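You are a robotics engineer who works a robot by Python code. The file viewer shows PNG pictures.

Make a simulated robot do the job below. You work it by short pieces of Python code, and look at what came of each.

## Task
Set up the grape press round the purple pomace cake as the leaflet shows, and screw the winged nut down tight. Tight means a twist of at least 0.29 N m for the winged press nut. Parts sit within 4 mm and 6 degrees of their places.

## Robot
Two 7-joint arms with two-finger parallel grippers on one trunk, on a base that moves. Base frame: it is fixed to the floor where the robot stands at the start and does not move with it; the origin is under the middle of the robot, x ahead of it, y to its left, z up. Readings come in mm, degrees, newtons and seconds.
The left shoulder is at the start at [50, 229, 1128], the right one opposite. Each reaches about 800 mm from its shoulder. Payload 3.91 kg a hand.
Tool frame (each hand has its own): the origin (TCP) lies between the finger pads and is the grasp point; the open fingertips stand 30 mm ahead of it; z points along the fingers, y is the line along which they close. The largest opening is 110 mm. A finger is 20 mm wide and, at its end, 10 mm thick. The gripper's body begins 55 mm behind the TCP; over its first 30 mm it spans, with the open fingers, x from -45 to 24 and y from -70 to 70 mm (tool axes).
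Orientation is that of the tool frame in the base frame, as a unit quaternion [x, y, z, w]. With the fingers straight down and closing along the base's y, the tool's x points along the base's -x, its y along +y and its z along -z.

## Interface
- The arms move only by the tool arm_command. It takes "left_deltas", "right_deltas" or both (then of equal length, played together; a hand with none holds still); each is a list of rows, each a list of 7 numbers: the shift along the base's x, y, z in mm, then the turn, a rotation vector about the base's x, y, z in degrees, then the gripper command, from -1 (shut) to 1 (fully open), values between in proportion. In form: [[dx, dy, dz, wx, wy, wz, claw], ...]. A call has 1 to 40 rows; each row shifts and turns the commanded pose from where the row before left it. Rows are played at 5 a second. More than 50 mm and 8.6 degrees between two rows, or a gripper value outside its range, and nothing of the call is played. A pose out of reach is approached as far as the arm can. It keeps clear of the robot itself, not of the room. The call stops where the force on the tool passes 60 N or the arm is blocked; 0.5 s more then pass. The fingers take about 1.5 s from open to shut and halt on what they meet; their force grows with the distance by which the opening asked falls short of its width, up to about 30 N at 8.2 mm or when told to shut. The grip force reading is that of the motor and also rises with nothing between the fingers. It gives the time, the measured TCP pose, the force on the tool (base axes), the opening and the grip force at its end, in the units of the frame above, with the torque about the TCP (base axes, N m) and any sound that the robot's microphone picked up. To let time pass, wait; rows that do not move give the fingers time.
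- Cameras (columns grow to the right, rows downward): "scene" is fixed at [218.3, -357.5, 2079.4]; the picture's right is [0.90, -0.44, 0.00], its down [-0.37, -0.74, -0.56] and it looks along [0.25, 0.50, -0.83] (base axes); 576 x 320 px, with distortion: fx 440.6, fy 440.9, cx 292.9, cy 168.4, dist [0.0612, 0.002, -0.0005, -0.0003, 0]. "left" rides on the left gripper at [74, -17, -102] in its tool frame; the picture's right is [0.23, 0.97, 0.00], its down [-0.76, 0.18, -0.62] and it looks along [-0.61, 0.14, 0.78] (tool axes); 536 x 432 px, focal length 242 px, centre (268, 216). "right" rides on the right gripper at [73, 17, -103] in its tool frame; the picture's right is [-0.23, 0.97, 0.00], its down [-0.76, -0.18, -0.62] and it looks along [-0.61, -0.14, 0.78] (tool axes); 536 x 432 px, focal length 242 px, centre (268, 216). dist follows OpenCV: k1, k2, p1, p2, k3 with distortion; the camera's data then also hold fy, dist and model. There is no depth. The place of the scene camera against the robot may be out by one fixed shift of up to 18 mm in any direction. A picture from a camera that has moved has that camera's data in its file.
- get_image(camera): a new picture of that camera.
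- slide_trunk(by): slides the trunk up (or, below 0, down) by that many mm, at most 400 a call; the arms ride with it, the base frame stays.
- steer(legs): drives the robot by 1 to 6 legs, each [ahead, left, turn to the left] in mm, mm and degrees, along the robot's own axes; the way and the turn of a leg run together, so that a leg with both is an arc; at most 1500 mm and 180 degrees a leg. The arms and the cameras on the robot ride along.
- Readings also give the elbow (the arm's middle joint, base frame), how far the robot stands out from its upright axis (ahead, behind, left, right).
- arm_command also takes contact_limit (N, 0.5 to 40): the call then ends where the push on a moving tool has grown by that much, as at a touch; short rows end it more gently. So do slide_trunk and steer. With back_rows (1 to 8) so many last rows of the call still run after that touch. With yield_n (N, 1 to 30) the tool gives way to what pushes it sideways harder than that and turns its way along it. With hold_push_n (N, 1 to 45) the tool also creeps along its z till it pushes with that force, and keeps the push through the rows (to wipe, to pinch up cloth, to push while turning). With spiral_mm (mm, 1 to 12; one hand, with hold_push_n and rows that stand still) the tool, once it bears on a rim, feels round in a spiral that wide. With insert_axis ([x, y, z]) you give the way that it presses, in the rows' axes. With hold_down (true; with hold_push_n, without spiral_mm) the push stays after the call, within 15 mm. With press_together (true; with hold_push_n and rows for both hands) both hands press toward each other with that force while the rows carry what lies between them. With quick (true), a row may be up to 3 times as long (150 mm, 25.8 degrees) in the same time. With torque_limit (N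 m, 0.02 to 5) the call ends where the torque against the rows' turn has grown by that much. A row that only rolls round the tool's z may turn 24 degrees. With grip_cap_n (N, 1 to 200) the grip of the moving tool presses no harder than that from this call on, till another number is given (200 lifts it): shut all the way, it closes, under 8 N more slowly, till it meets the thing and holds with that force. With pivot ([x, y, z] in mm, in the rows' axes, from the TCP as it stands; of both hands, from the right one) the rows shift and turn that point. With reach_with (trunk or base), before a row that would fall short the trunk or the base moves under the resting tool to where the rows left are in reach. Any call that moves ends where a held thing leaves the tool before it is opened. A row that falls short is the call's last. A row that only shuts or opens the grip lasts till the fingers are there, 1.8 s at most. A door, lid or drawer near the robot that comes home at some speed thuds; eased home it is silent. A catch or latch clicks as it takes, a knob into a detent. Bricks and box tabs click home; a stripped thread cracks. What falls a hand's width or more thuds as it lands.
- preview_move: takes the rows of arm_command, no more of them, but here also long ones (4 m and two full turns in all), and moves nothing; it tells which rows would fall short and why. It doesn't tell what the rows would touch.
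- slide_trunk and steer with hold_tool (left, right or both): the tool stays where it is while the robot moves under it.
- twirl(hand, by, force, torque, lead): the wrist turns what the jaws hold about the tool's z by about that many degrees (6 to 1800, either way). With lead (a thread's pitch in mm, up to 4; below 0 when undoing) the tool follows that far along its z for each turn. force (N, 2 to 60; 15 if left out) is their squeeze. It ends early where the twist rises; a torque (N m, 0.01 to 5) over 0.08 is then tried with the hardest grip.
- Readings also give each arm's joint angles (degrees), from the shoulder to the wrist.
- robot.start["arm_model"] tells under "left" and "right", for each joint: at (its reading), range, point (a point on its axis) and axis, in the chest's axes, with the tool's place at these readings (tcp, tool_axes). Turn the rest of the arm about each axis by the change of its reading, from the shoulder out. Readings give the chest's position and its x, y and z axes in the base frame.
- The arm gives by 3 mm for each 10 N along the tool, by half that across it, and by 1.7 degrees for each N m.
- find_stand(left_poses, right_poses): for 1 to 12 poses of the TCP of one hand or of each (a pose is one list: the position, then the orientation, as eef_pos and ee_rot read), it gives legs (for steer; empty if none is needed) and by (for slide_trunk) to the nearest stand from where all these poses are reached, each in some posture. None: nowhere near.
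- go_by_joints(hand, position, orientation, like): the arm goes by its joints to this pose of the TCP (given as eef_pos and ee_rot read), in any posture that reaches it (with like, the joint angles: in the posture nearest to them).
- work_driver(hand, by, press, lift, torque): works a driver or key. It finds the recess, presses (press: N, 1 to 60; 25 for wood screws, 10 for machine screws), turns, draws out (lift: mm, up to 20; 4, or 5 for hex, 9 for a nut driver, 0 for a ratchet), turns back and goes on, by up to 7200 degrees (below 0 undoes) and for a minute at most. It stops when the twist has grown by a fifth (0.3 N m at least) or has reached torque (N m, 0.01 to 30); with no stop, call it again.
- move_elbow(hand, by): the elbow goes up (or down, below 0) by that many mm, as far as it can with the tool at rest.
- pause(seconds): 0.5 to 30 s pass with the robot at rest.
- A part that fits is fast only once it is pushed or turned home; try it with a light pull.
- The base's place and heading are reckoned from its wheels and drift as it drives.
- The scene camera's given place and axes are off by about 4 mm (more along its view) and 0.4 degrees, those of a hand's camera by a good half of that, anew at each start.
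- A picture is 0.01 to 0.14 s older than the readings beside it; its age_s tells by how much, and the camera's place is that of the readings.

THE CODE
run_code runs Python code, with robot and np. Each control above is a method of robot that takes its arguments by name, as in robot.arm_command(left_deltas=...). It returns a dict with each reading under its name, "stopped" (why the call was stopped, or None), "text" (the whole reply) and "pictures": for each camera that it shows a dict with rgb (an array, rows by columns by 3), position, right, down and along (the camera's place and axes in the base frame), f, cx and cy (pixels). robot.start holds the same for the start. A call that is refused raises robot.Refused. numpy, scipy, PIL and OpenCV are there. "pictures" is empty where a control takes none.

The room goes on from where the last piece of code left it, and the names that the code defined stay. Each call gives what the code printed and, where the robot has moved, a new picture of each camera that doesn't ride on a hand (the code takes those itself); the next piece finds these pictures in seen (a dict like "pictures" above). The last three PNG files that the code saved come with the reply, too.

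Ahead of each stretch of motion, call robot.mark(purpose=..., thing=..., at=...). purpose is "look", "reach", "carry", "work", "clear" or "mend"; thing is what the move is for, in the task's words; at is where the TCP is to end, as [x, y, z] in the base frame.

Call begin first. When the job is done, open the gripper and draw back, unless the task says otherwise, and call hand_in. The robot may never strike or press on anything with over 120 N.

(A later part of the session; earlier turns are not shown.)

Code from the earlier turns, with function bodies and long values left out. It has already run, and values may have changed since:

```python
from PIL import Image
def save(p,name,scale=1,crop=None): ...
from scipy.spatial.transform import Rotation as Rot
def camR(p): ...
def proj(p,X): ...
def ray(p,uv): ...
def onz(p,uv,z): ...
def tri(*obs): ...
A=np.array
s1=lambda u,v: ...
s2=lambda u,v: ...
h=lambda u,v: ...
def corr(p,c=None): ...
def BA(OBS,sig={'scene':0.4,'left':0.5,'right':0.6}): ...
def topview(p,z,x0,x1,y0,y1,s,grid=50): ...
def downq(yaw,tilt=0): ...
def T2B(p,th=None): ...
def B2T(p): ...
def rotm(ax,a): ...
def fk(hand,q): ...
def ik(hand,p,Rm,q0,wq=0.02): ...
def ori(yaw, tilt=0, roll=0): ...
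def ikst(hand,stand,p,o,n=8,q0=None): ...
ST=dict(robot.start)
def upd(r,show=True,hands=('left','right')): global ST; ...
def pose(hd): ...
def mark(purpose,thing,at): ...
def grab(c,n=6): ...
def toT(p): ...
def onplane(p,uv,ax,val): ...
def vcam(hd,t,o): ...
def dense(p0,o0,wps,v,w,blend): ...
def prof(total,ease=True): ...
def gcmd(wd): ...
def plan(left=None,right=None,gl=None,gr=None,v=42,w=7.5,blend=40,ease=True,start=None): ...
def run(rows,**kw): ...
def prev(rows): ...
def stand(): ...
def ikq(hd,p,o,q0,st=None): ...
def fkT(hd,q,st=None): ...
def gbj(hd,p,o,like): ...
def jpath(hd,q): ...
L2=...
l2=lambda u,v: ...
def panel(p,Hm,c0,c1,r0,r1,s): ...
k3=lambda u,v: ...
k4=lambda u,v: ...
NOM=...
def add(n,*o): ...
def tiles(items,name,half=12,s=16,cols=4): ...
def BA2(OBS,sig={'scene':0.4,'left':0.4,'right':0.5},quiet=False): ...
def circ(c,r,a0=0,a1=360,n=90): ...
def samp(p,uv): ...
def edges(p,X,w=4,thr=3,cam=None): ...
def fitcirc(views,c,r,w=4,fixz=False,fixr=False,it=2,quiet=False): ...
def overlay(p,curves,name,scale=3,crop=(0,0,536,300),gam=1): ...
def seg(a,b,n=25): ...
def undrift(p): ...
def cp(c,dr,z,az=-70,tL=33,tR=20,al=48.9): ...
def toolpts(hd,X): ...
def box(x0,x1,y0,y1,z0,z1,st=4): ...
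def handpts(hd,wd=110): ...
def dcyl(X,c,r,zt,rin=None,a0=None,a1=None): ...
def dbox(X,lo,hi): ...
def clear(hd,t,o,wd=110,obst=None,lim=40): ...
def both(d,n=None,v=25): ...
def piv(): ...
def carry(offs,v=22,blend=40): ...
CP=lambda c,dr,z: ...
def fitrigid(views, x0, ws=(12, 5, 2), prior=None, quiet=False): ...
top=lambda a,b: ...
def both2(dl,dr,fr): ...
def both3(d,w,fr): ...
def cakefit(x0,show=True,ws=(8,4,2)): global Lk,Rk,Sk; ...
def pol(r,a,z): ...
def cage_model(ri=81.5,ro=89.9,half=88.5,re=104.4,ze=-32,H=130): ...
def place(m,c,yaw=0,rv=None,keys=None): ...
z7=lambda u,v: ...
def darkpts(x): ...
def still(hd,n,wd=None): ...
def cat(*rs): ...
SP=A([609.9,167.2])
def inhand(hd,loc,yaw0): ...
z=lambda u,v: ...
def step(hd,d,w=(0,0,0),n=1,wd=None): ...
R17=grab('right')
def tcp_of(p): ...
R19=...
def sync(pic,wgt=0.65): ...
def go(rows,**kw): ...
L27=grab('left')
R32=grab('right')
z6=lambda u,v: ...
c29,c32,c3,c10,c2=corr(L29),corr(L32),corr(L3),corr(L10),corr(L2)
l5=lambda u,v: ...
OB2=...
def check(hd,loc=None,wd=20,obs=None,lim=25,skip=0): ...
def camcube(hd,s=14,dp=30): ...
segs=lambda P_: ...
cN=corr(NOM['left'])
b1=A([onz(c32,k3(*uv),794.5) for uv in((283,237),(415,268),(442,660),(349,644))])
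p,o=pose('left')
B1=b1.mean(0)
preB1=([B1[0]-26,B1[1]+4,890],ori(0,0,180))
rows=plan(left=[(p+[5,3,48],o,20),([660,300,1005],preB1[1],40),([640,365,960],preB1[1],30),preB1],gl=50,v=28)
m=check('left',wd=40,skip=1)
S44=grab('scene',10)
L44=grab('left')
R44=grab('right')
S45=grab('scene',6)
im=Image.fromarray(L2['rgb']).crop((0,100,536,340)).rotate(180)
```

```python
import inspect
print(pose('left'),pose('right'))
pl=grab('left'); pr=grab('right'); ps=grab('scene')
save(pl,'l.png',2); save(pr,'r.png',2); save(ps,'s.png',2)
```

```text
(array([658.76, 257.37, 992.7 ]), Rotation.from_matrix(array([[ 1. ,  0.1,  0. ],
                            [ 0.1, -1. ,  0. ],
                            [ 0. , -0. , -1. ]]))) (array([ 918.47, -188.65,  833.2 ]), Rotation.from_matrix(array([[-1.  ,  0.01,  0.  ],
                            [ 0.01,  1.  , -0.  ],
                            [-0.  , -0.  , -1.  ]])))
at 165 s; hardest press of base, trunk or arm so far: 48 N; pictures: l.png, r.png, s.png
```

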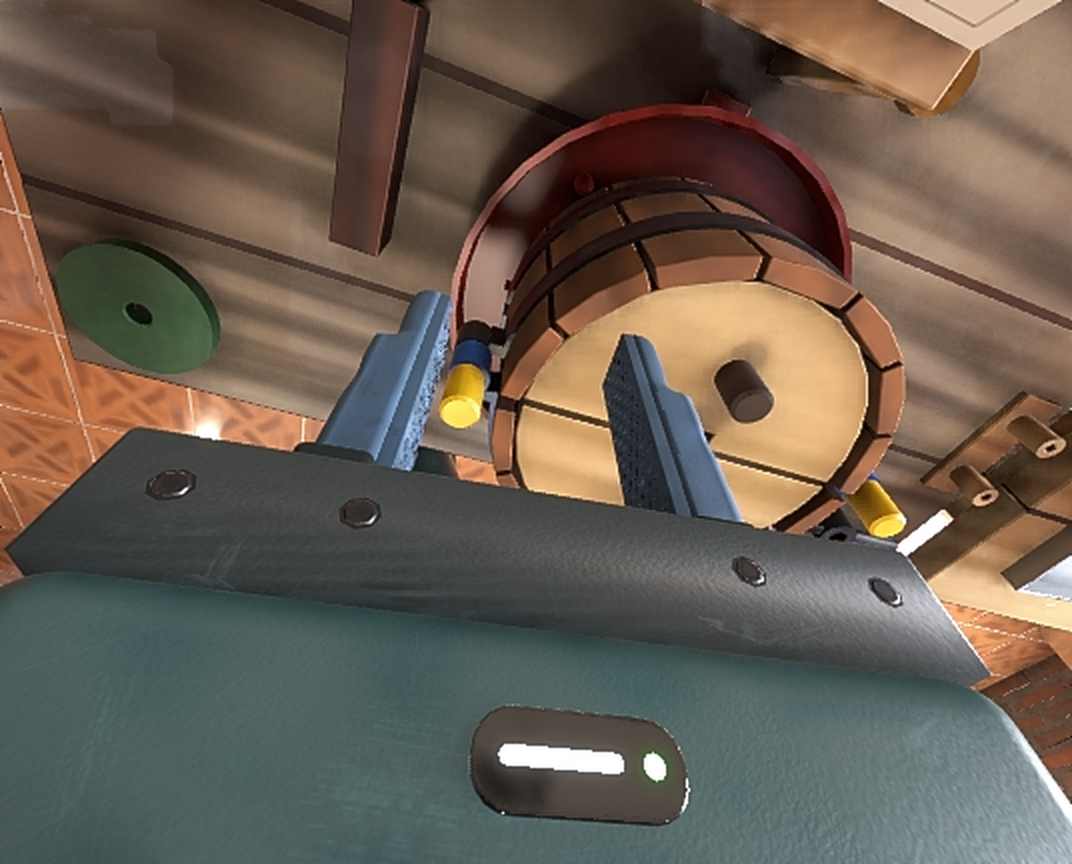

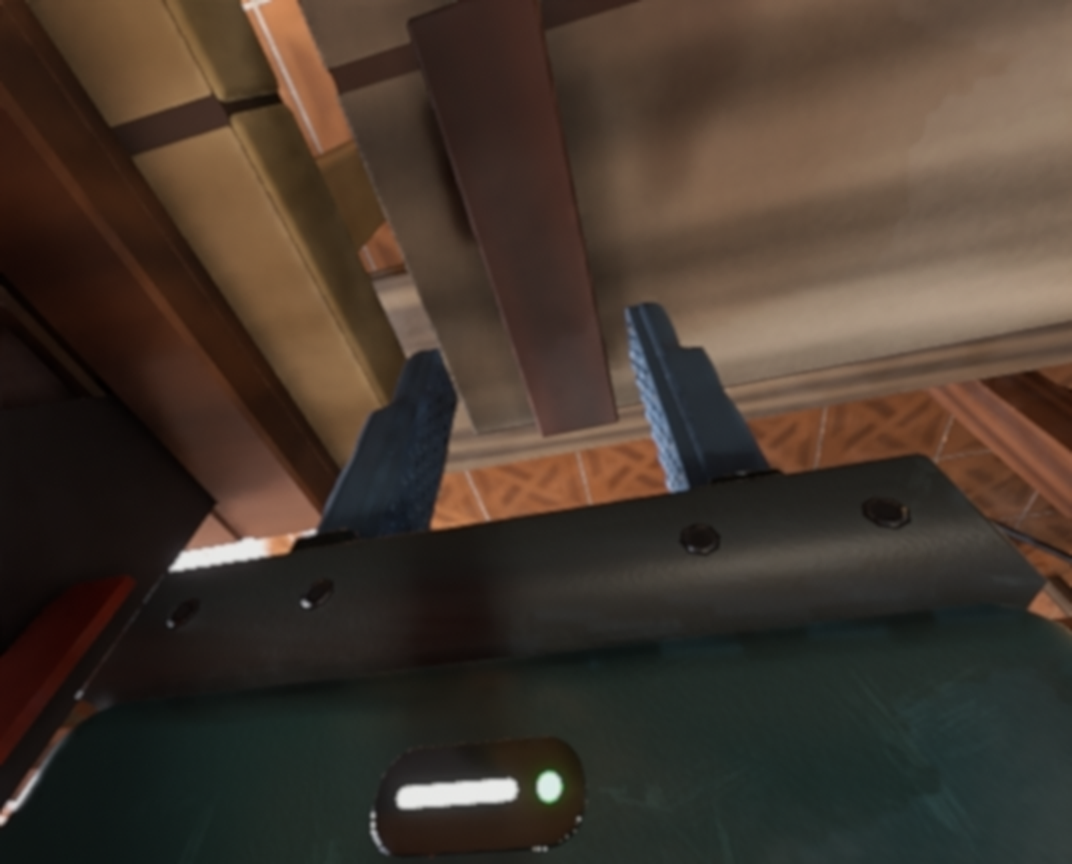

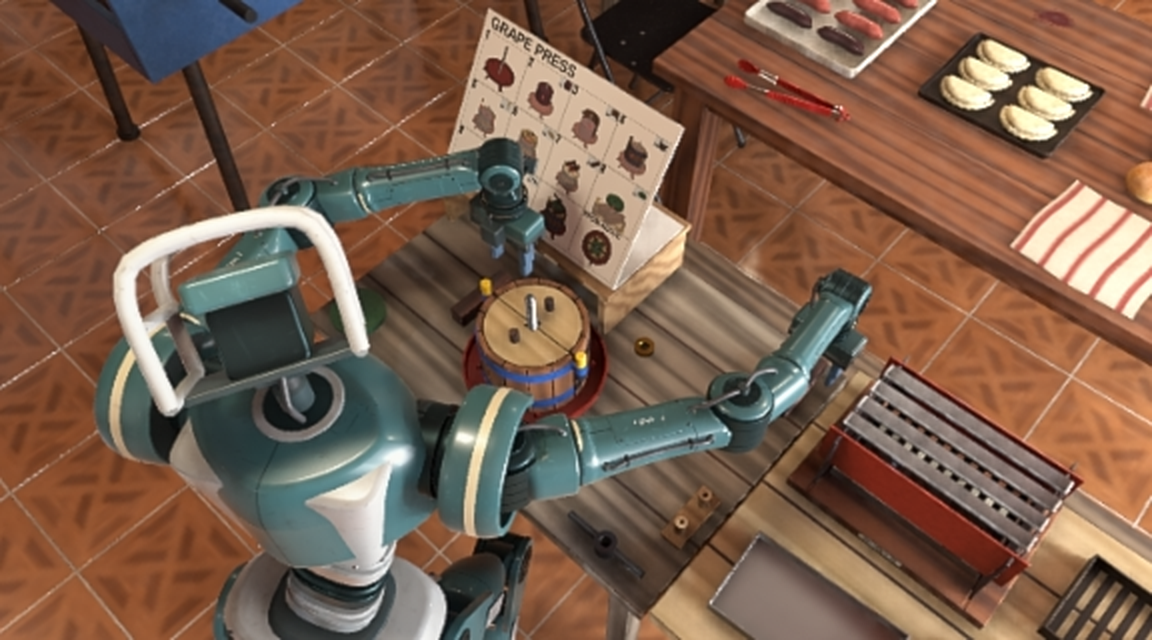

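```python
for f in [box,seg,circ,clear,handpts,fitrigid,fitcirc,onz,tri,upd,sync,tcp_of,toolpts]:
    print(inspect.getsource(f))
print(ST)
print(B1,preB1,SP)
rows=plan(left=[([655,305,995],ori(0,0,180)),([638,362,950],ori(0,0,180)),([633,358,860],ori(-1.5,0,180))],gl=55,v=30)
check('left',wd=55); prev(rows)
```

```text
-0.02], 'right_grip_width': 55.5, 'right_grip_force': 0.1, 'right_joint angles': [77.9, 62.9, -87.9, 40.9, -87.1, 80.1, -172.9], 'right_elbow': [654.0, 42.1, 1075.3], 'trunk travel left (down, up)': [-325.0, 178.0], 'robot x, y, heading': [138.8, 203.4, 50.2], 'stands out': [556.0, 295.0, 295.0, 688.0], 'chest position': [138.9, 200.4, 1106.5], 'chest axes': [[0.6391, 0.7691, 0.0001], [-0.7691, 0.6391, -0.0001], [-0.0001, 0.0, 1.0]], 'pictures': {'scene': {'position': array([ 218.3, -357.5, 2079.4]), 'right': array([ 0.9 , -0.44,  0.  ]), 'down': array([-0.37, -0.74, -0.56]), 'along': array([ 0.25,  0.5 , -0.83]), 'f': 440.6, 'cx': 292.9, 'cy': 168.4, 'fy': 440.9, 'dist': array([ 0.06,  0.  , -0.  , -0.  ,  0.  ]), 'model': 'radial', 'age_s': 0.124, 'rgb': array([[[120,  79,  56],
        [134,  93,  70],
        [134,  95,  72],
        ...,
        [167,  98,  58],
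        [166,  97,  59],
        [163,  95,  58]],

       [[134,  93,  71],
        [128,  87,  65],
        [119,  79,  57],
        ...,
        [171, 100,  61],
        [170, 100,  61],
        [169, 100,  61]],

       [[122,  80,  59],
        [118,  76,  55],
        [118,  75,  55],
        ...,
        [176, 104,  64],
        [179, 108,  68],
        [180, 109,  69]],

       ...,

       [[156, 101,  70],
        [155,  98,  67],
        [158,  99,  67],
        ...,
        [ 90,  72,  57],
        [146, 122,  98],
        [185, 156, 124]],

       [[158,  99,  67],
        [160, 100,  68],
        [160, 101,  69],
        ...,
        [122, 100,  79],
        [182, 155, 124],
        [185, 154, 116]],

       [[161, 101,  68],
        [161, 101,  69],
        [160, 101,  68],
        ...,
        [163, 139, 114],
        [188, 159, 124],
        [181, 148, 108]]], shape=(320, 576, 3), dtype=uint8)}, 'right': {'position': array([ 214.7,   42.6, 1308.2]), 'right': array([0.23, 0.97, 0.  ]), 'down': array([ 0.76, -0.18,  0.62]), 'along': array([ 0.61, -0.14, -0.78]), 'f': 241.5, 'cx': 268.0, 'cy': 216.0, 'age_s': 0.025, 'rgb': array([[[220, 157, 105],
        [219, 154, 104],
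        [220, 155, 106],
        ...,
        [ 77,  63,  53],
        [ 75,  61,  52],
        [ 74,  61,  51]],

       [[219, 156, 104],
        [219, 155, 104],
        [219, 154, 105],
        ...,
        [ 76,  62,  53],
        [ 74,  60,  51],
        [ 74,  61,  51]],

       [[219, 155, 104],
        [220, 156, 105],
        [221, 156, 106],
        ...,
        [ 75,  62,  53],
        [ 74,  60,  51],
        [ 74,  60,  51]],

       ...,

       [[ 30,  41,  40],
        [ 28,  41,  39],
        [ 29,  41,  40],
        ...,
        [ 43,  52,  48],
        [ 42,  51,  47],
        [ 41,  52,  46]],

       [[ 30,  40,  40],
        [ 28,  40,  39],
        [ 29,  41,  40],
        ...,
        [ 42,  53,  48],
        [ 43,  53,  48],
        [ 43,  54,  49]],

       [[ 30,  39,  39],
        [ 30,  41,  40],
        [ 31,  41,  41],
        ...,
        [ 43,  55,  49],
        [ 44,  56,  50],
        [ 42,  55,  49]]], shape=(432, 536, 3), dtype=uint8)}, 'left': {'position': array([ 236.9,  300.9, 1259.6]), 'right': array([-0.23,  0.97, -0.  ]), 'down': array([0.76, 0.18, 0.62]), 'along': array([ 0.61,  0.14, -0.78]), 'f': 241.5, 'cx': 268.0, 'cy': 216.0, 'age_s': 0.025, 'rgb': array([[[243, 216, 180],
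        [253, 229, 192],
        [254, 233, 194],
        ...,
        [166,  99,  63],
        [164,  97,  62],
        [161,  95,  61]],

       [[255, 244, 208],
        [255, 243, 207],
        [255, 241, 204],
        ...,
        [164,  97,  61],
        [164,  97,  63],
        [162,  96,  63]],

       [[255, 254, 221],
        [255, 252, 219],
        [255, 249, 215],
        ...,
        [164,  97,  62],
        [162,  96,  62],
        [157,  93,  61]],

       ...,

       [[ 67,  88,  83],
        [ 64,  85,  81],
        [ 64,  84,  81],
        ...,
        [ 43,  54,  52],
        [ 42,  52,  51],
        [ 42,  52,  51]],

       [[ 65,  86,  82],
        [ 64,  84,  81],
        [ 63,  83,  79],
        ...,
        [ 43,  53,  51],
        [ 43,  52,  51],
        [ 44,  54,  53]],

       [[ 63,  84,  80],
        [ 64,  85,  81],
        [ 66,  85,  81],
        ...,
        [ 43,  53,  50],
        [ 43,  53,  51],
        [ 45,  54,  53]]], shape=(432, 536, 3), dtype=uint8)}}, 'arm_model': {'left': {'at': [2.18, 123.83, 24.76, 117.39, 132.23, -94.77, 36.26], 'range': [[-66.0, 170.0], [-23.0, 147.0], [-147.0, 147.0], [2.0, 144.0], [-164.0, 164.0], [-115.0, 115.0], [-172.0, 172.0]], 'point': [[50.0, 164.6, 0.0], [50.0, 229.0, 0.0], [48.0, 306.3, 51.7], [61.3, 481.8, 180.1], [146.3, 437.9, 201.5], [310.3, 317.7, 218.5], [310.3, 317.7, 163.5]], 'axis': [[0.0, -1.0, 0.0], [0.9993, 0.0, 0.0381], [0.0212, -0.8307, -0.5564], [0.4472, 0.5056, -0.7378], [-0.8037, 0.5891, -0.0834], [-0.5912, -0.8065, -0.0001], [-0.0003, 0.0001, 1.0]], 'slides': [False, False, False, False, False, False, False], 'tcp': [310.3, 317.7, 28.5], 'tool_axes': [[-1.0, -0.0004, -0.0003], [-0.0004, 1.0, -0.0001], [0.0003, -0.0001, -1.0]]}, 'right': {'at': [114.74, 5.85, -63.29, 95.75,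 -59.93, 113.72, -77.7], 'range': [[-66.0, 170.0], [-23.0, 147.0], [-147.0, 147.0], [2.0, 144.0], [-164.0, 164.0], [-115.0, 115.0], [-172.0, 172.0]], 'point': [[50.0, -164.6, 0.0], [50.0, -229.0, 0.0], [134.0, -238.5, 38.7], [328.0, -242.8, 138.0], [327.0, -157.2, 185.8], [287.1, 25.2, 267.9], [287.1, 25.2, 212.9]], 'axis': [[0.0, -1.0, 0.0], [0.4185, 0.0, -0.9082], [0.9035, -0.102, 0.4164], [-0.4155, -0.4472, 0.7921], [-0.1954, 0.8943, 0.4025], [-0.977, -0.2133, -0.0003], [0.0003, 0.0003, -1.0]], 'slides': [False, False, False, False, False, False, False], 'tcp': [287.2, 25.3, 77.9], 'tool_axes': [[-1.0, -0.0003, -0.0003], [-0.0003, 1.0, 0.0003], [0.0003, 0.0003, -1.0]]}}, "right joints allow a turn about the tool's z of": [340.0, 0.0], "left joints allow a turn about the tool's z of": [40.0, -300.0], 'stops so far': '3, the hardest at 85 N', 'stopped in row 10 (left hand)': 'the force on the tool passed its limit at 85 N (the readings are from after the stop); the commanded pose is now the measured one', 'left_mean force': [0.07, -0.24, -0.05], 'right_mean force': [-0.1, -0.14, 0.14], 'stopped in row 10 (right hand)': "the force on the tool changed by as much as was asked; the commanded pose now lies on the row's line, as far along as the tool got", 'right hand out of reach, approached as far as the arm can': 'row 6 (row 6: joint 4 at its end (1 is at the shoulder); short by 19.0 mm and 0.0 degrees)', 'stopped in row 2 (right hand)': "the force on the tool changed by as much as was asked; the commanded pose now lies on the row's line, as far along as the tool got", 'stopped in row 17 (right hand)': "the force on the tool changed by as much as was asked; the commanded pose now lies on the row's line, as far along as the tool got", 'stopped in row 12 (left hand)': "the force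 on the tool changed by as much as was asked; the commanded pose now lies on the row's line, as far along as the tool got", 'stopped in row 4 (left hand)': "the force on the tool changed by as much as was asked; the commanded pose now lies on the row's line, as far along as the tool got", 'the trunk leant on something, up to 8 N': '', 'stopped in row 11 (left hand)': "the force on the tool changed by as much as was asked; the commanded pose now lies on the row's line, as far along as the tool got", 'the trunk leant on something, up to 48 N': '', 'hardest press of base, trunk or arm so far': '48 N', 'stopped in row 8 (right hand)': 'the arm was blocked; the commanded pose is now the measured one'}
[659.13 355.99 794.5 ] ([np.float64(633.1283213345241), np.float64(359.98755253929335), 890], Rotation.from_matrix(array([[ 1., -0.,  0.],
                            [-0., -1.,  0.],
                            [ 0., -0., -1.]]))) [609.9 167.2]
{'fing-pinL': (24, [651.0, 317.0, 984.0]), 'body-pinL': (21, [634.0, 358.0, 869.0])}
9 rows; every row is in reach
at 165 s; hardest press of base, trunk or arm so far: 48 N; pictures: scene
```

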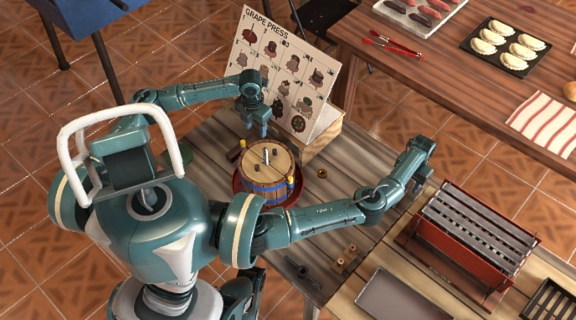

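```python
for z in (900,880,860,840,815.5): print(z,clear('left',A([633,356.7,z]),ori(-1.5,0,180),55,OB2,30))
print(ST['left_joint angles'],ST['right_joint angles'])
```

```text
900 {'body-pinL': 23}
880 {'body-pinL': 20}
860 {'body-pinL': 20}
840 {'fing-blk1': 17, 'body-pinL': 20}
815.5 {'fing-tray': 26, 'fing-blk1': 9, 'fing-table': 26, 'body-pinL': 20}
[92.7, -8.4, -78.5, 64.7, 87.5, -101.1, -130.0] [77.9, 62.9, -87.9, 40.9, -87.1, 80.1, -172.9]
at 165 s; hardest press of base, trunk or arm so far: 48 N; pictures: none, as the robot has not moved
```

```python
def blk(c,yaw,L=122,W=28.5,H=35):
    return A(c,float)+Rot.from_euler('z',yaw,degrees=True).apply(box(-L/2,L/2,-W/2,W/2,-H,0,3))
B2=A([896.8,-182.3,794.8])
overlay(pr,[blk(B2,.7)],'r.png',4,(150,0,400,260),.6)
overlay(pl,[blk(B1,-1.5),circ([490.5,503,771],49)],'l.png',4,(0,0,300,220),.7)
```

```text
at 165 s; hardest press of base, trunk or arm so far: 48 N; pictures: r.png, l.png
```

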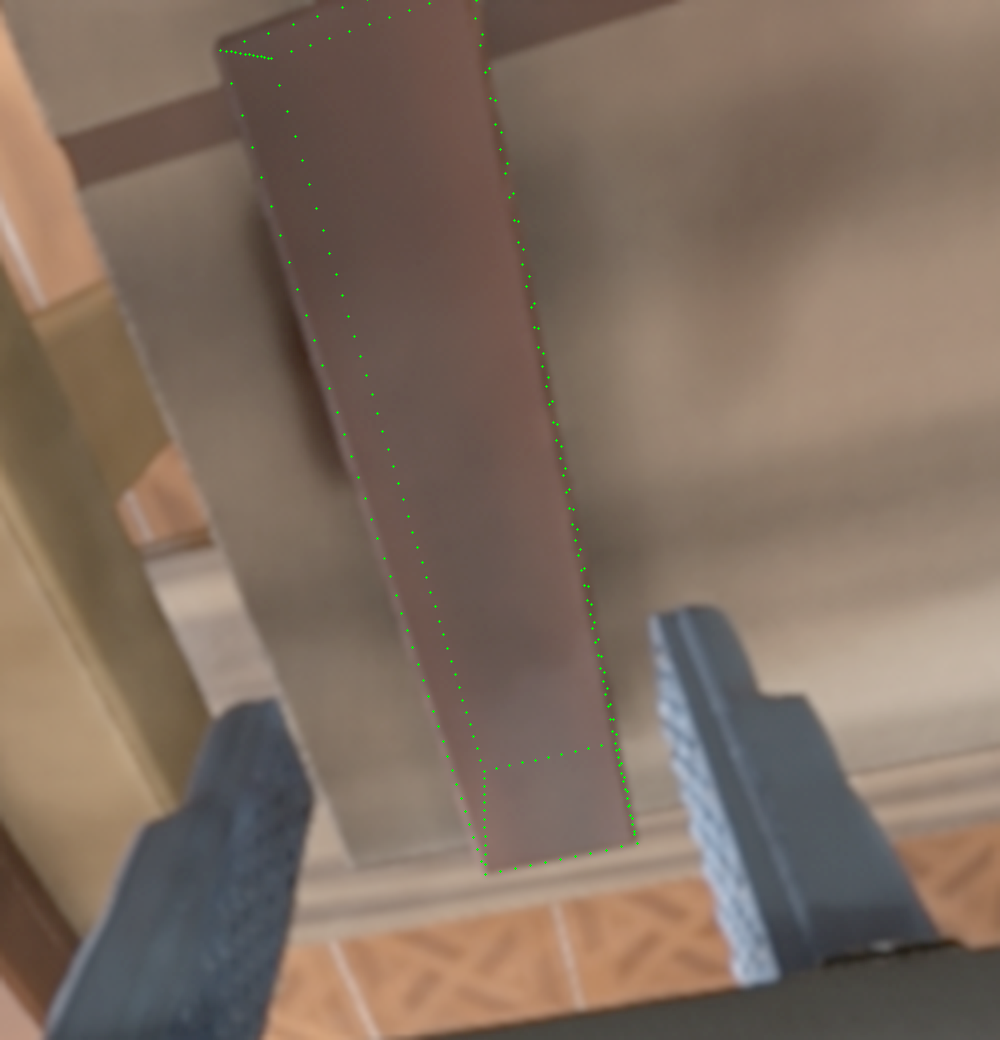

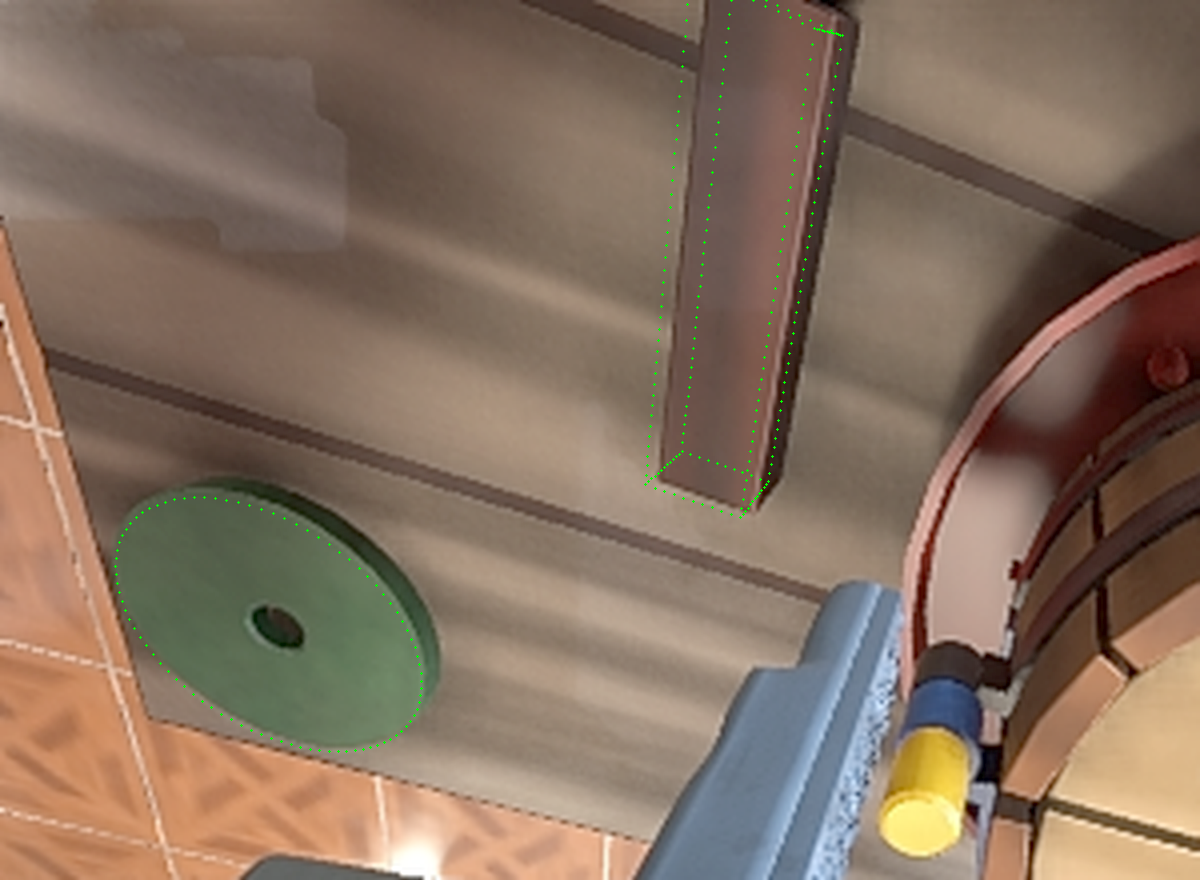

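```python
mark('reach','blocks',[635,354,850])
oR2=pose('right')[1]
rows=plan(left=[([655,305,995],ori(0,0,180)),([638,360,950],ori(-1.5,0,180)),([635,355,850],ori(-1.5,0,180))],right=[([921.5,-182.5,829],ori(-0.9,0),4),([921.8,-182.1,816.7],ori(-0.9,0))],gl=55,v=28)
check('left',wd=55)
go(rows)
print(stand())
pl=grab('left'); pr=grab('right')
overlay(pr,[blk(B2,.7)],'r.png',4,(150,0,400,260),.6)
overlay(pl,[blk(B1,-1.5)],'l.png',4,(150,0,400,260),.7)
```

```text
{'body-pinL': (18, [635.0, 355.0, 859.0])}
stopped: None | t 167.6
  left p [636.09 356.15 847.8 ] z [-0.002 -0.002 -1.   ] xaz -1.5 F [ 0.4  0.4 -0.4] T [-0.    0.02  0.  ] w 54.7 gf 0.1 
     q [78.2, 8.5, -85.5, 76.4, 78.2, -89.9, -142.8] elb [ 392.  529. 1045.]
  right p [ 920.1  -181.23  817.4 ] z [-0.    -0.002 -1.   ] xaz 178.9 F [-0.3 -0.4  0.3] T [ 0.01 -0.    0.  ] w 55.5 gf 0.1 
     q [74.4, 61.0, -83.9, 39.1, -89.0, 79.4, -172.5] elb [ 626. -196. 1062.]
  >> ["left joints allow a turn about the tool's z of: [30.0, -330.0]", "right joints allow a turn about the tool's z of: [340.0, 0.0]", 'hardest press of base, trunk or arm so far: 48 N', 'stops so far: 3, the hardest at 85 N']
[np.float64(203.25983808049492), np.float64(135.1060258592894), 28.700000000000003, np.float64(1106.0999999999997)]
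at 168 s; hardest press of base, trunk or arm so far: 48 N; pictures: scene, r.png, l.png
```

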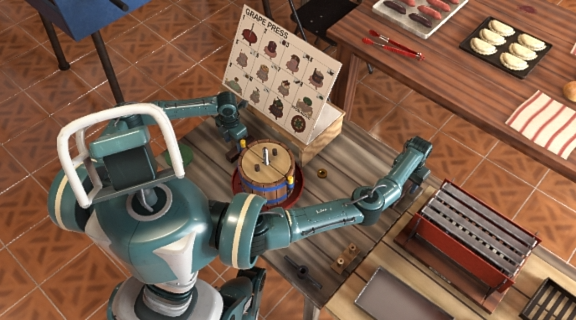

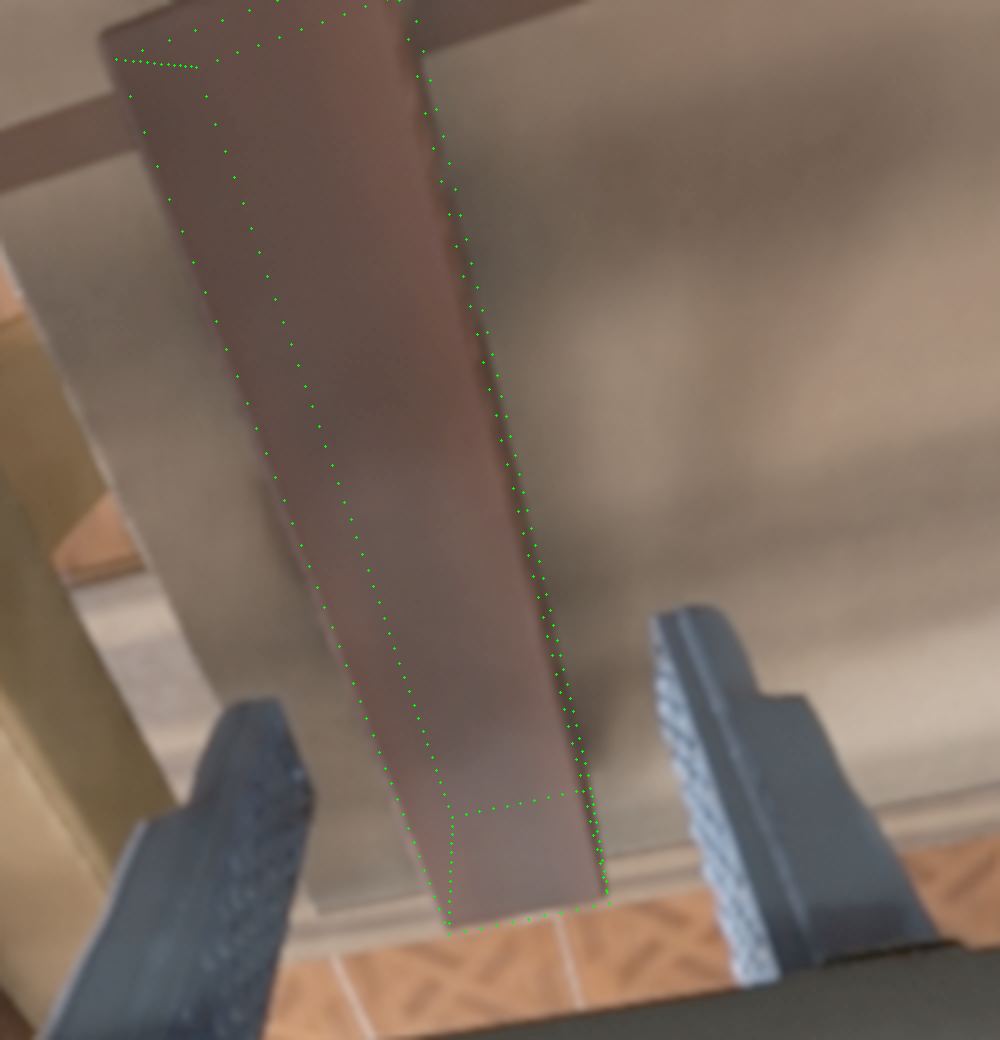

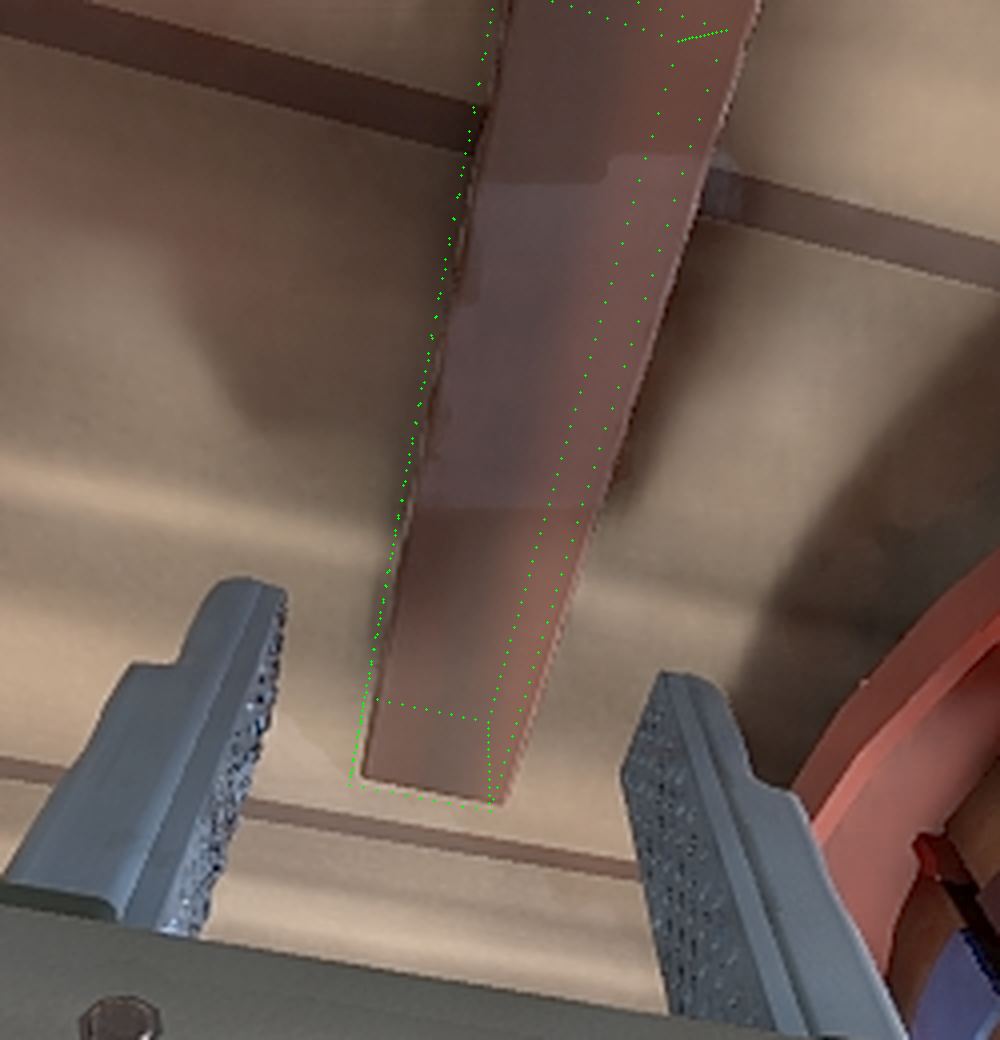

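```python
q=corr(pl)
for z in (792.5,794.5,796.5):
    X=A([onz(q,(150+a/4,b/4),z) for a,b in[(362,777),(503,805),(512,0),(762,0)]]); print(z,X[:,:2].tolist())
q=corr(pr)
for z in (792.5,794.5,796.5):
    X=A([onz(q,(150+a/4,b/4),z) for a,b in[(448,929),(607,897),(100,38),(405,0)]]); print(z,X[:,:2].round(1).tolist())
print(tcp_of(pl)[0],tcp_of(pr)[0])
```

```text
792.5 [[599.4679503936304, 369.62997041983226], [598.5136126178592, 340.81416336518004], [717.2224470653509, 366.680561129893], [723.4604881516849, 336.46129950967776]]
794.5 [[600.8257214316524, 369.6310245175165], [599.8833309602753, 341.17596103499045], [717.1060557562031, 366.71853872726956], [723.2660031344453, 336.8775904530319]]
796.5 [[602.1834924696743, 369.6320786152008], [601.2530493026915, 341.5377587048009], [716.9896644470552, 366.7565163246461], [723.0715181172058, 337.2938813963861]]
792.5 [[958.7, -196.2], [958.1, -167.6], [833.8, -198.8], [838.6, -168.3]]
794.5 [[957.0, -195.7], [956.4, -167.5], [834.1, -198.2], [838.7, -168.2]]
796.5 [[955.2, -195.2], [954.6, -167.5], [834.3, -197.7], [838.9, -168.2]]
[636.62 356.04 850.12] [ 919.27 -182.06  817.57]
at 168 s; hardest press of base, trunk or arm so far: 48 N; pictures: none, as the robot has not moved
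```

```python
sync(pl); sync(pr)
B1=A([661.6,353.6,794.5]); B2=A([895.4,-182.4,794.6])
mark('reach','blocks',[636.3,354.3,816.5])
rows=plan(left=[([636.3,354.3,816.5],ori(-1.7,0,180))],right=[(pose('right')[0]+[0.5,-0.3,-0.8],pose('right')[1])],gl=44,gr=44,v=16)
rows=cat(rows,{**still('left',1,0),**still('right',1,0)})
go(rows)
pl=grab('left'); pr=grab('right')
overlay(pr,[blk(B2,-.9)],'r.png',4,(150,0,400,260),.6)
overlay(pl,[blk(B1,-1.7)],'l.png',4,(150,0,400,260),.7)
```

```text
sync left [636.09 356.15 847.8 ] -> [636.44 356.08 849.3 ]
sync right [ 920.1  -181.23  817.4 ] -> [ 919.56 -181.77  817.51]
stopped: None | t 169.6
  left p [635.82 354.11 816.7 ] z [ 0. -0. -1.] xaz -1.8 F [ 0.7 -0.2 -0.3] T [-0.05  0.07 -0.01] w 29.3 gf 29.6 
     q [75.2, 7.9, -87.0, 74.9, 75.8, -87.1, -143.5] elb [ 386.  522. 1026.]
  right p [ 920.73 -181.26  816.  ] z [-0.    -0.002 -1.   ] xaz 178.9 F [0.3 0.7 0.9] T [0.03 0.02 0.03] w 29.4 gf 30.0 
     q [74.3, 61.0, -83.8, 39.1, -89.0, 79.3, -172.5] elb [ 626. -195. 1062.]
  >> ["left joints allow a turn about the tool's z of: [30.0, -340.0]", "right joints allow a turn about the tool's z of: [340.0, 0.0]", 'hardest press of base, trunk or arm so far: 48 N', 'stops so far: 3, the hardest at 85 N']
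at 170 s; hardest press of base, trunk or arm so far: 48 N; pictures: scene, r.png, l.png
```

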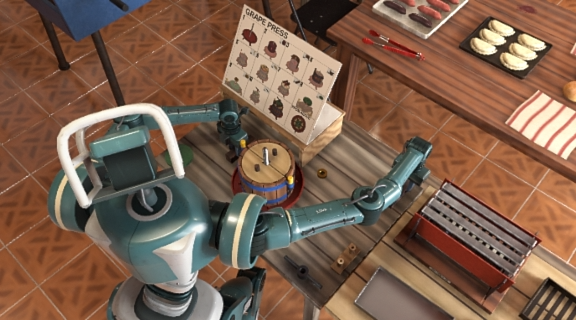

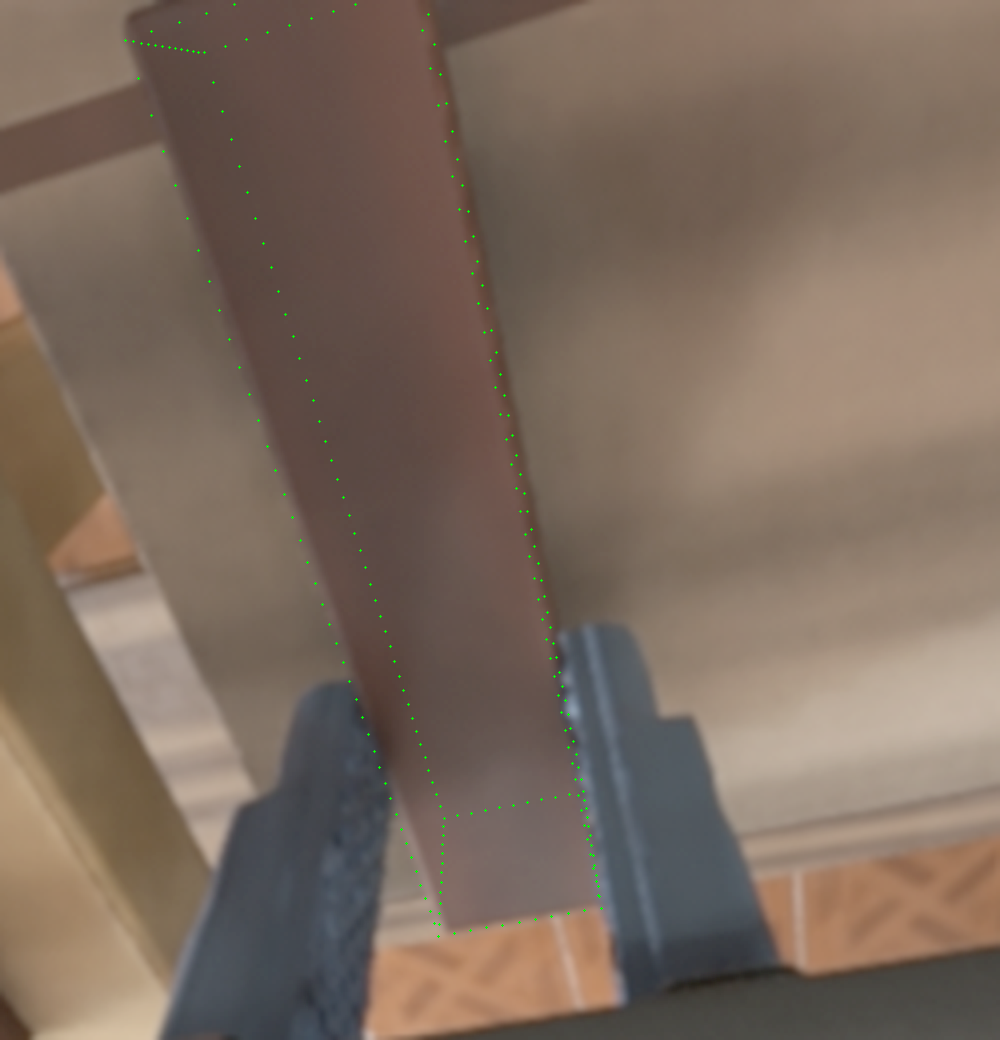

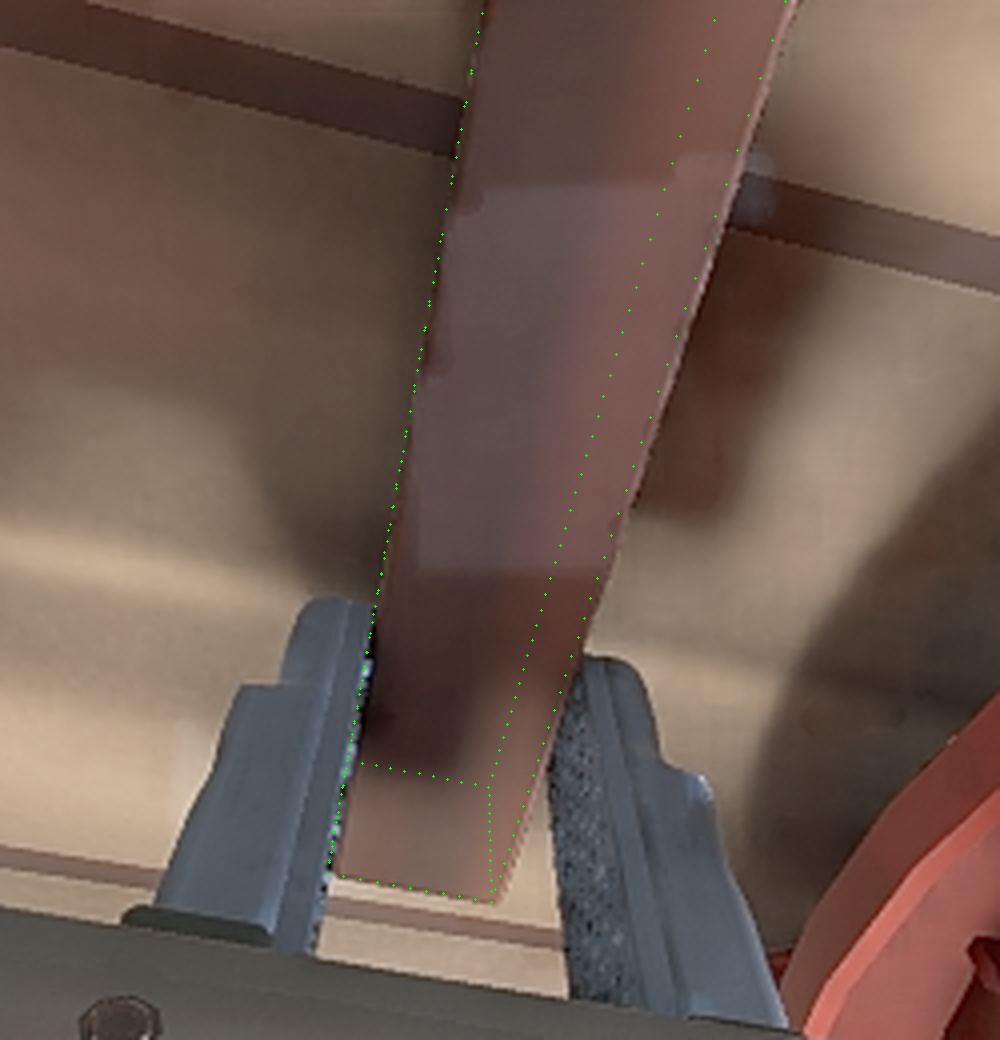

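```python
def fing(hd,zs=(30,22,14)):
    w=ST[hd+'_grip_width']/2; t,o=tcp_of({'left':pl,'right':pr}[hd]); out=[]
    for s in(1,-1):
        for z in zs: out+=[t+o.apply(seg([10,s*w,z],[10,s*(w+10),z],8)),t+o.apply(seg([10,s*w,z],[-10,s*w,z],12))]
    return out
overlay(pl,fing('left'),'l.png',8,(205,130,335,240),.7)
overlay(pr,fing('right'),'r.png',8,(205,130,335,240),.6)
```

```text
at 170 s; hardest press of base, trunk or arm so far: 48 N; pictures: l.png, r.png
```

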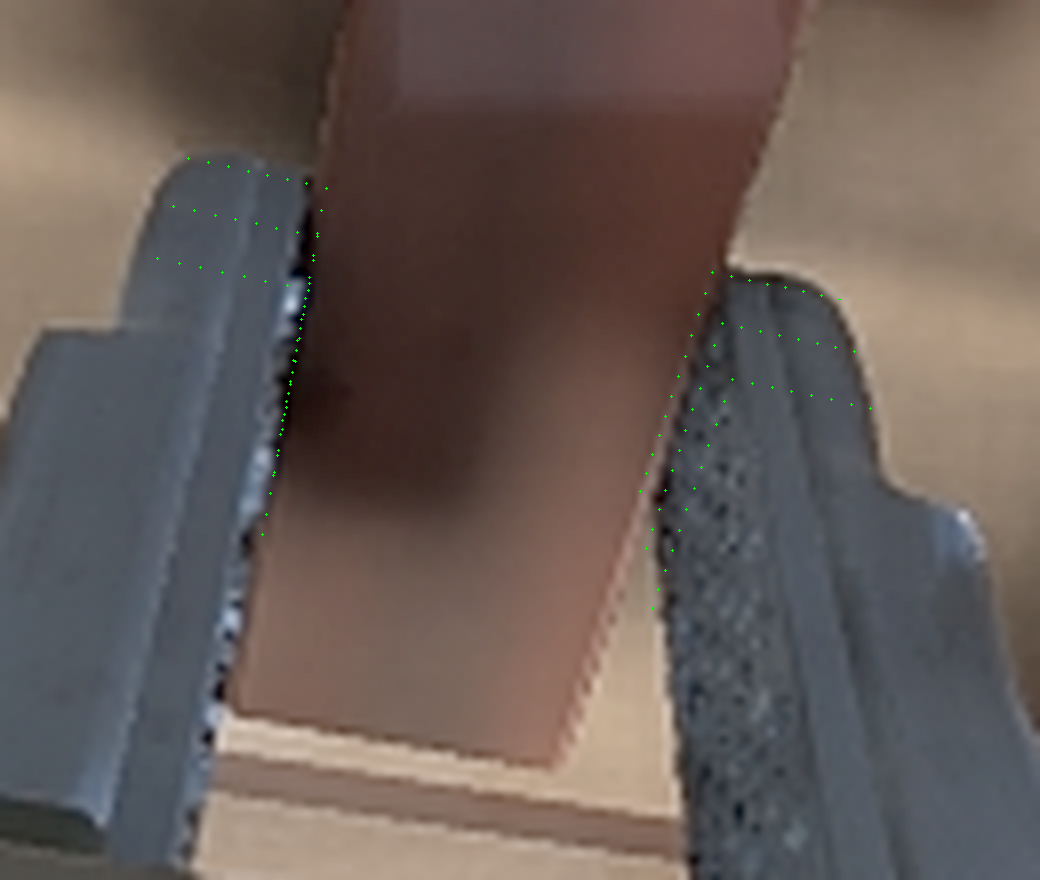

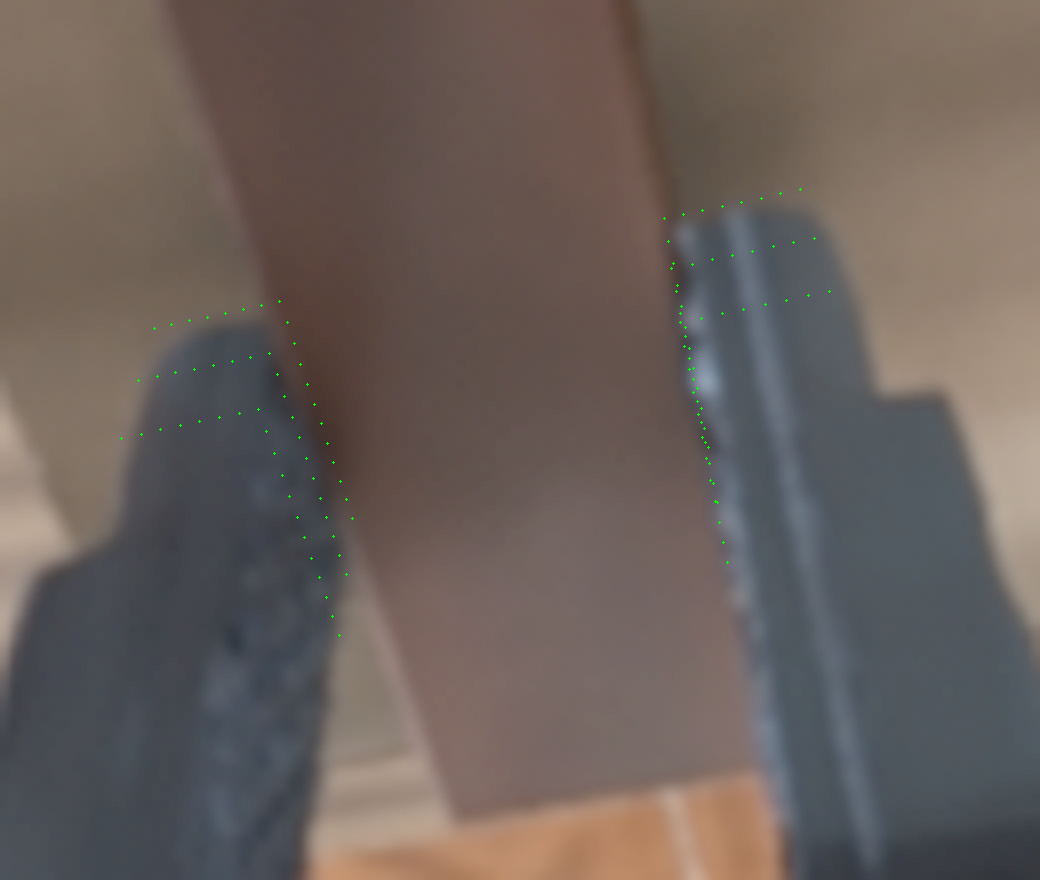

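```python
sync(pl); sync(pr)
mark('mend','blocks',pose('left')[0]+[3,0,-4.5])
rows=cat({**still('left',1,35),**still('right',1,35)},{**step('left',[3,-.1,-4.5],wd=35),**step('right',[-1,0,-4.5],wd=35)},{**still('left',1,35),**still('right',1,35)},{**still('left',1,0),**still('right',1,0)})
go(rows)
pl=grab('left'); pr=grab('right'); sync(pl); sync(pr)
gL=pose('left'); gR=pose('right'); plg,prg=pl,pr
overlay(pl,fing('left'),'l.png',8,(205,130,335,250),.7)
overlay(pr,fing('right'),'r.png',8,(205,130,335,250),.6)
```

```text
sync left [635.82 354.11 816.7 ] -> [635.58 353.24 817.47]
sync right [ 920.73 -181.26  816.  ] -> [ 919.28 -181.96  816.16]
stopped: None | t 171.3
  left p [638.85 353.88 813.3 ] z [-0.004 -0.001 -1.   ] xaz -1.8 F [-1.  -0.   0.2] T [-0.01 -0.02 -0.01] w 29.3 gf 30.3 
     q [74.9, 7.3, -87.2, 73.6, 75.6, -86.7, -144.2] elb [ 390.  521. 1025.]
  right p [ 918.54 -180.83  812.9 ] z [ 0.002 -0.002 -1.   ] xaz 178.9 F [0.2 0.  0.7] T [-0.05  0.04 -0.03] w 29.4 gf 30.3 
     q [73.6, 61.1, -83.8, 39.4, -88.8, 78.7, -172.3] elb [ 622. -195. 1061.]
  >> ["left joints allow a turn about the tool's z of: [30.0, -340.0]", "right joints allow a turn about the tool's z of: [340.0, 0.0]", 'hardest press of base, trunk or arm so far: 48 N', 'stops so far: 3, the hardest at 85 N']
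sync left [638.85 353.88 813.3 ] -> [638.23 352.85 812.86]
sync right [ 918.54 -180.83  812.9 ] -> [ 919.49 -181.7   811.48]
at 171 s; hardest press of base, trunk or arm so far: 48 N; pictures: scene, l.png, r.png
```

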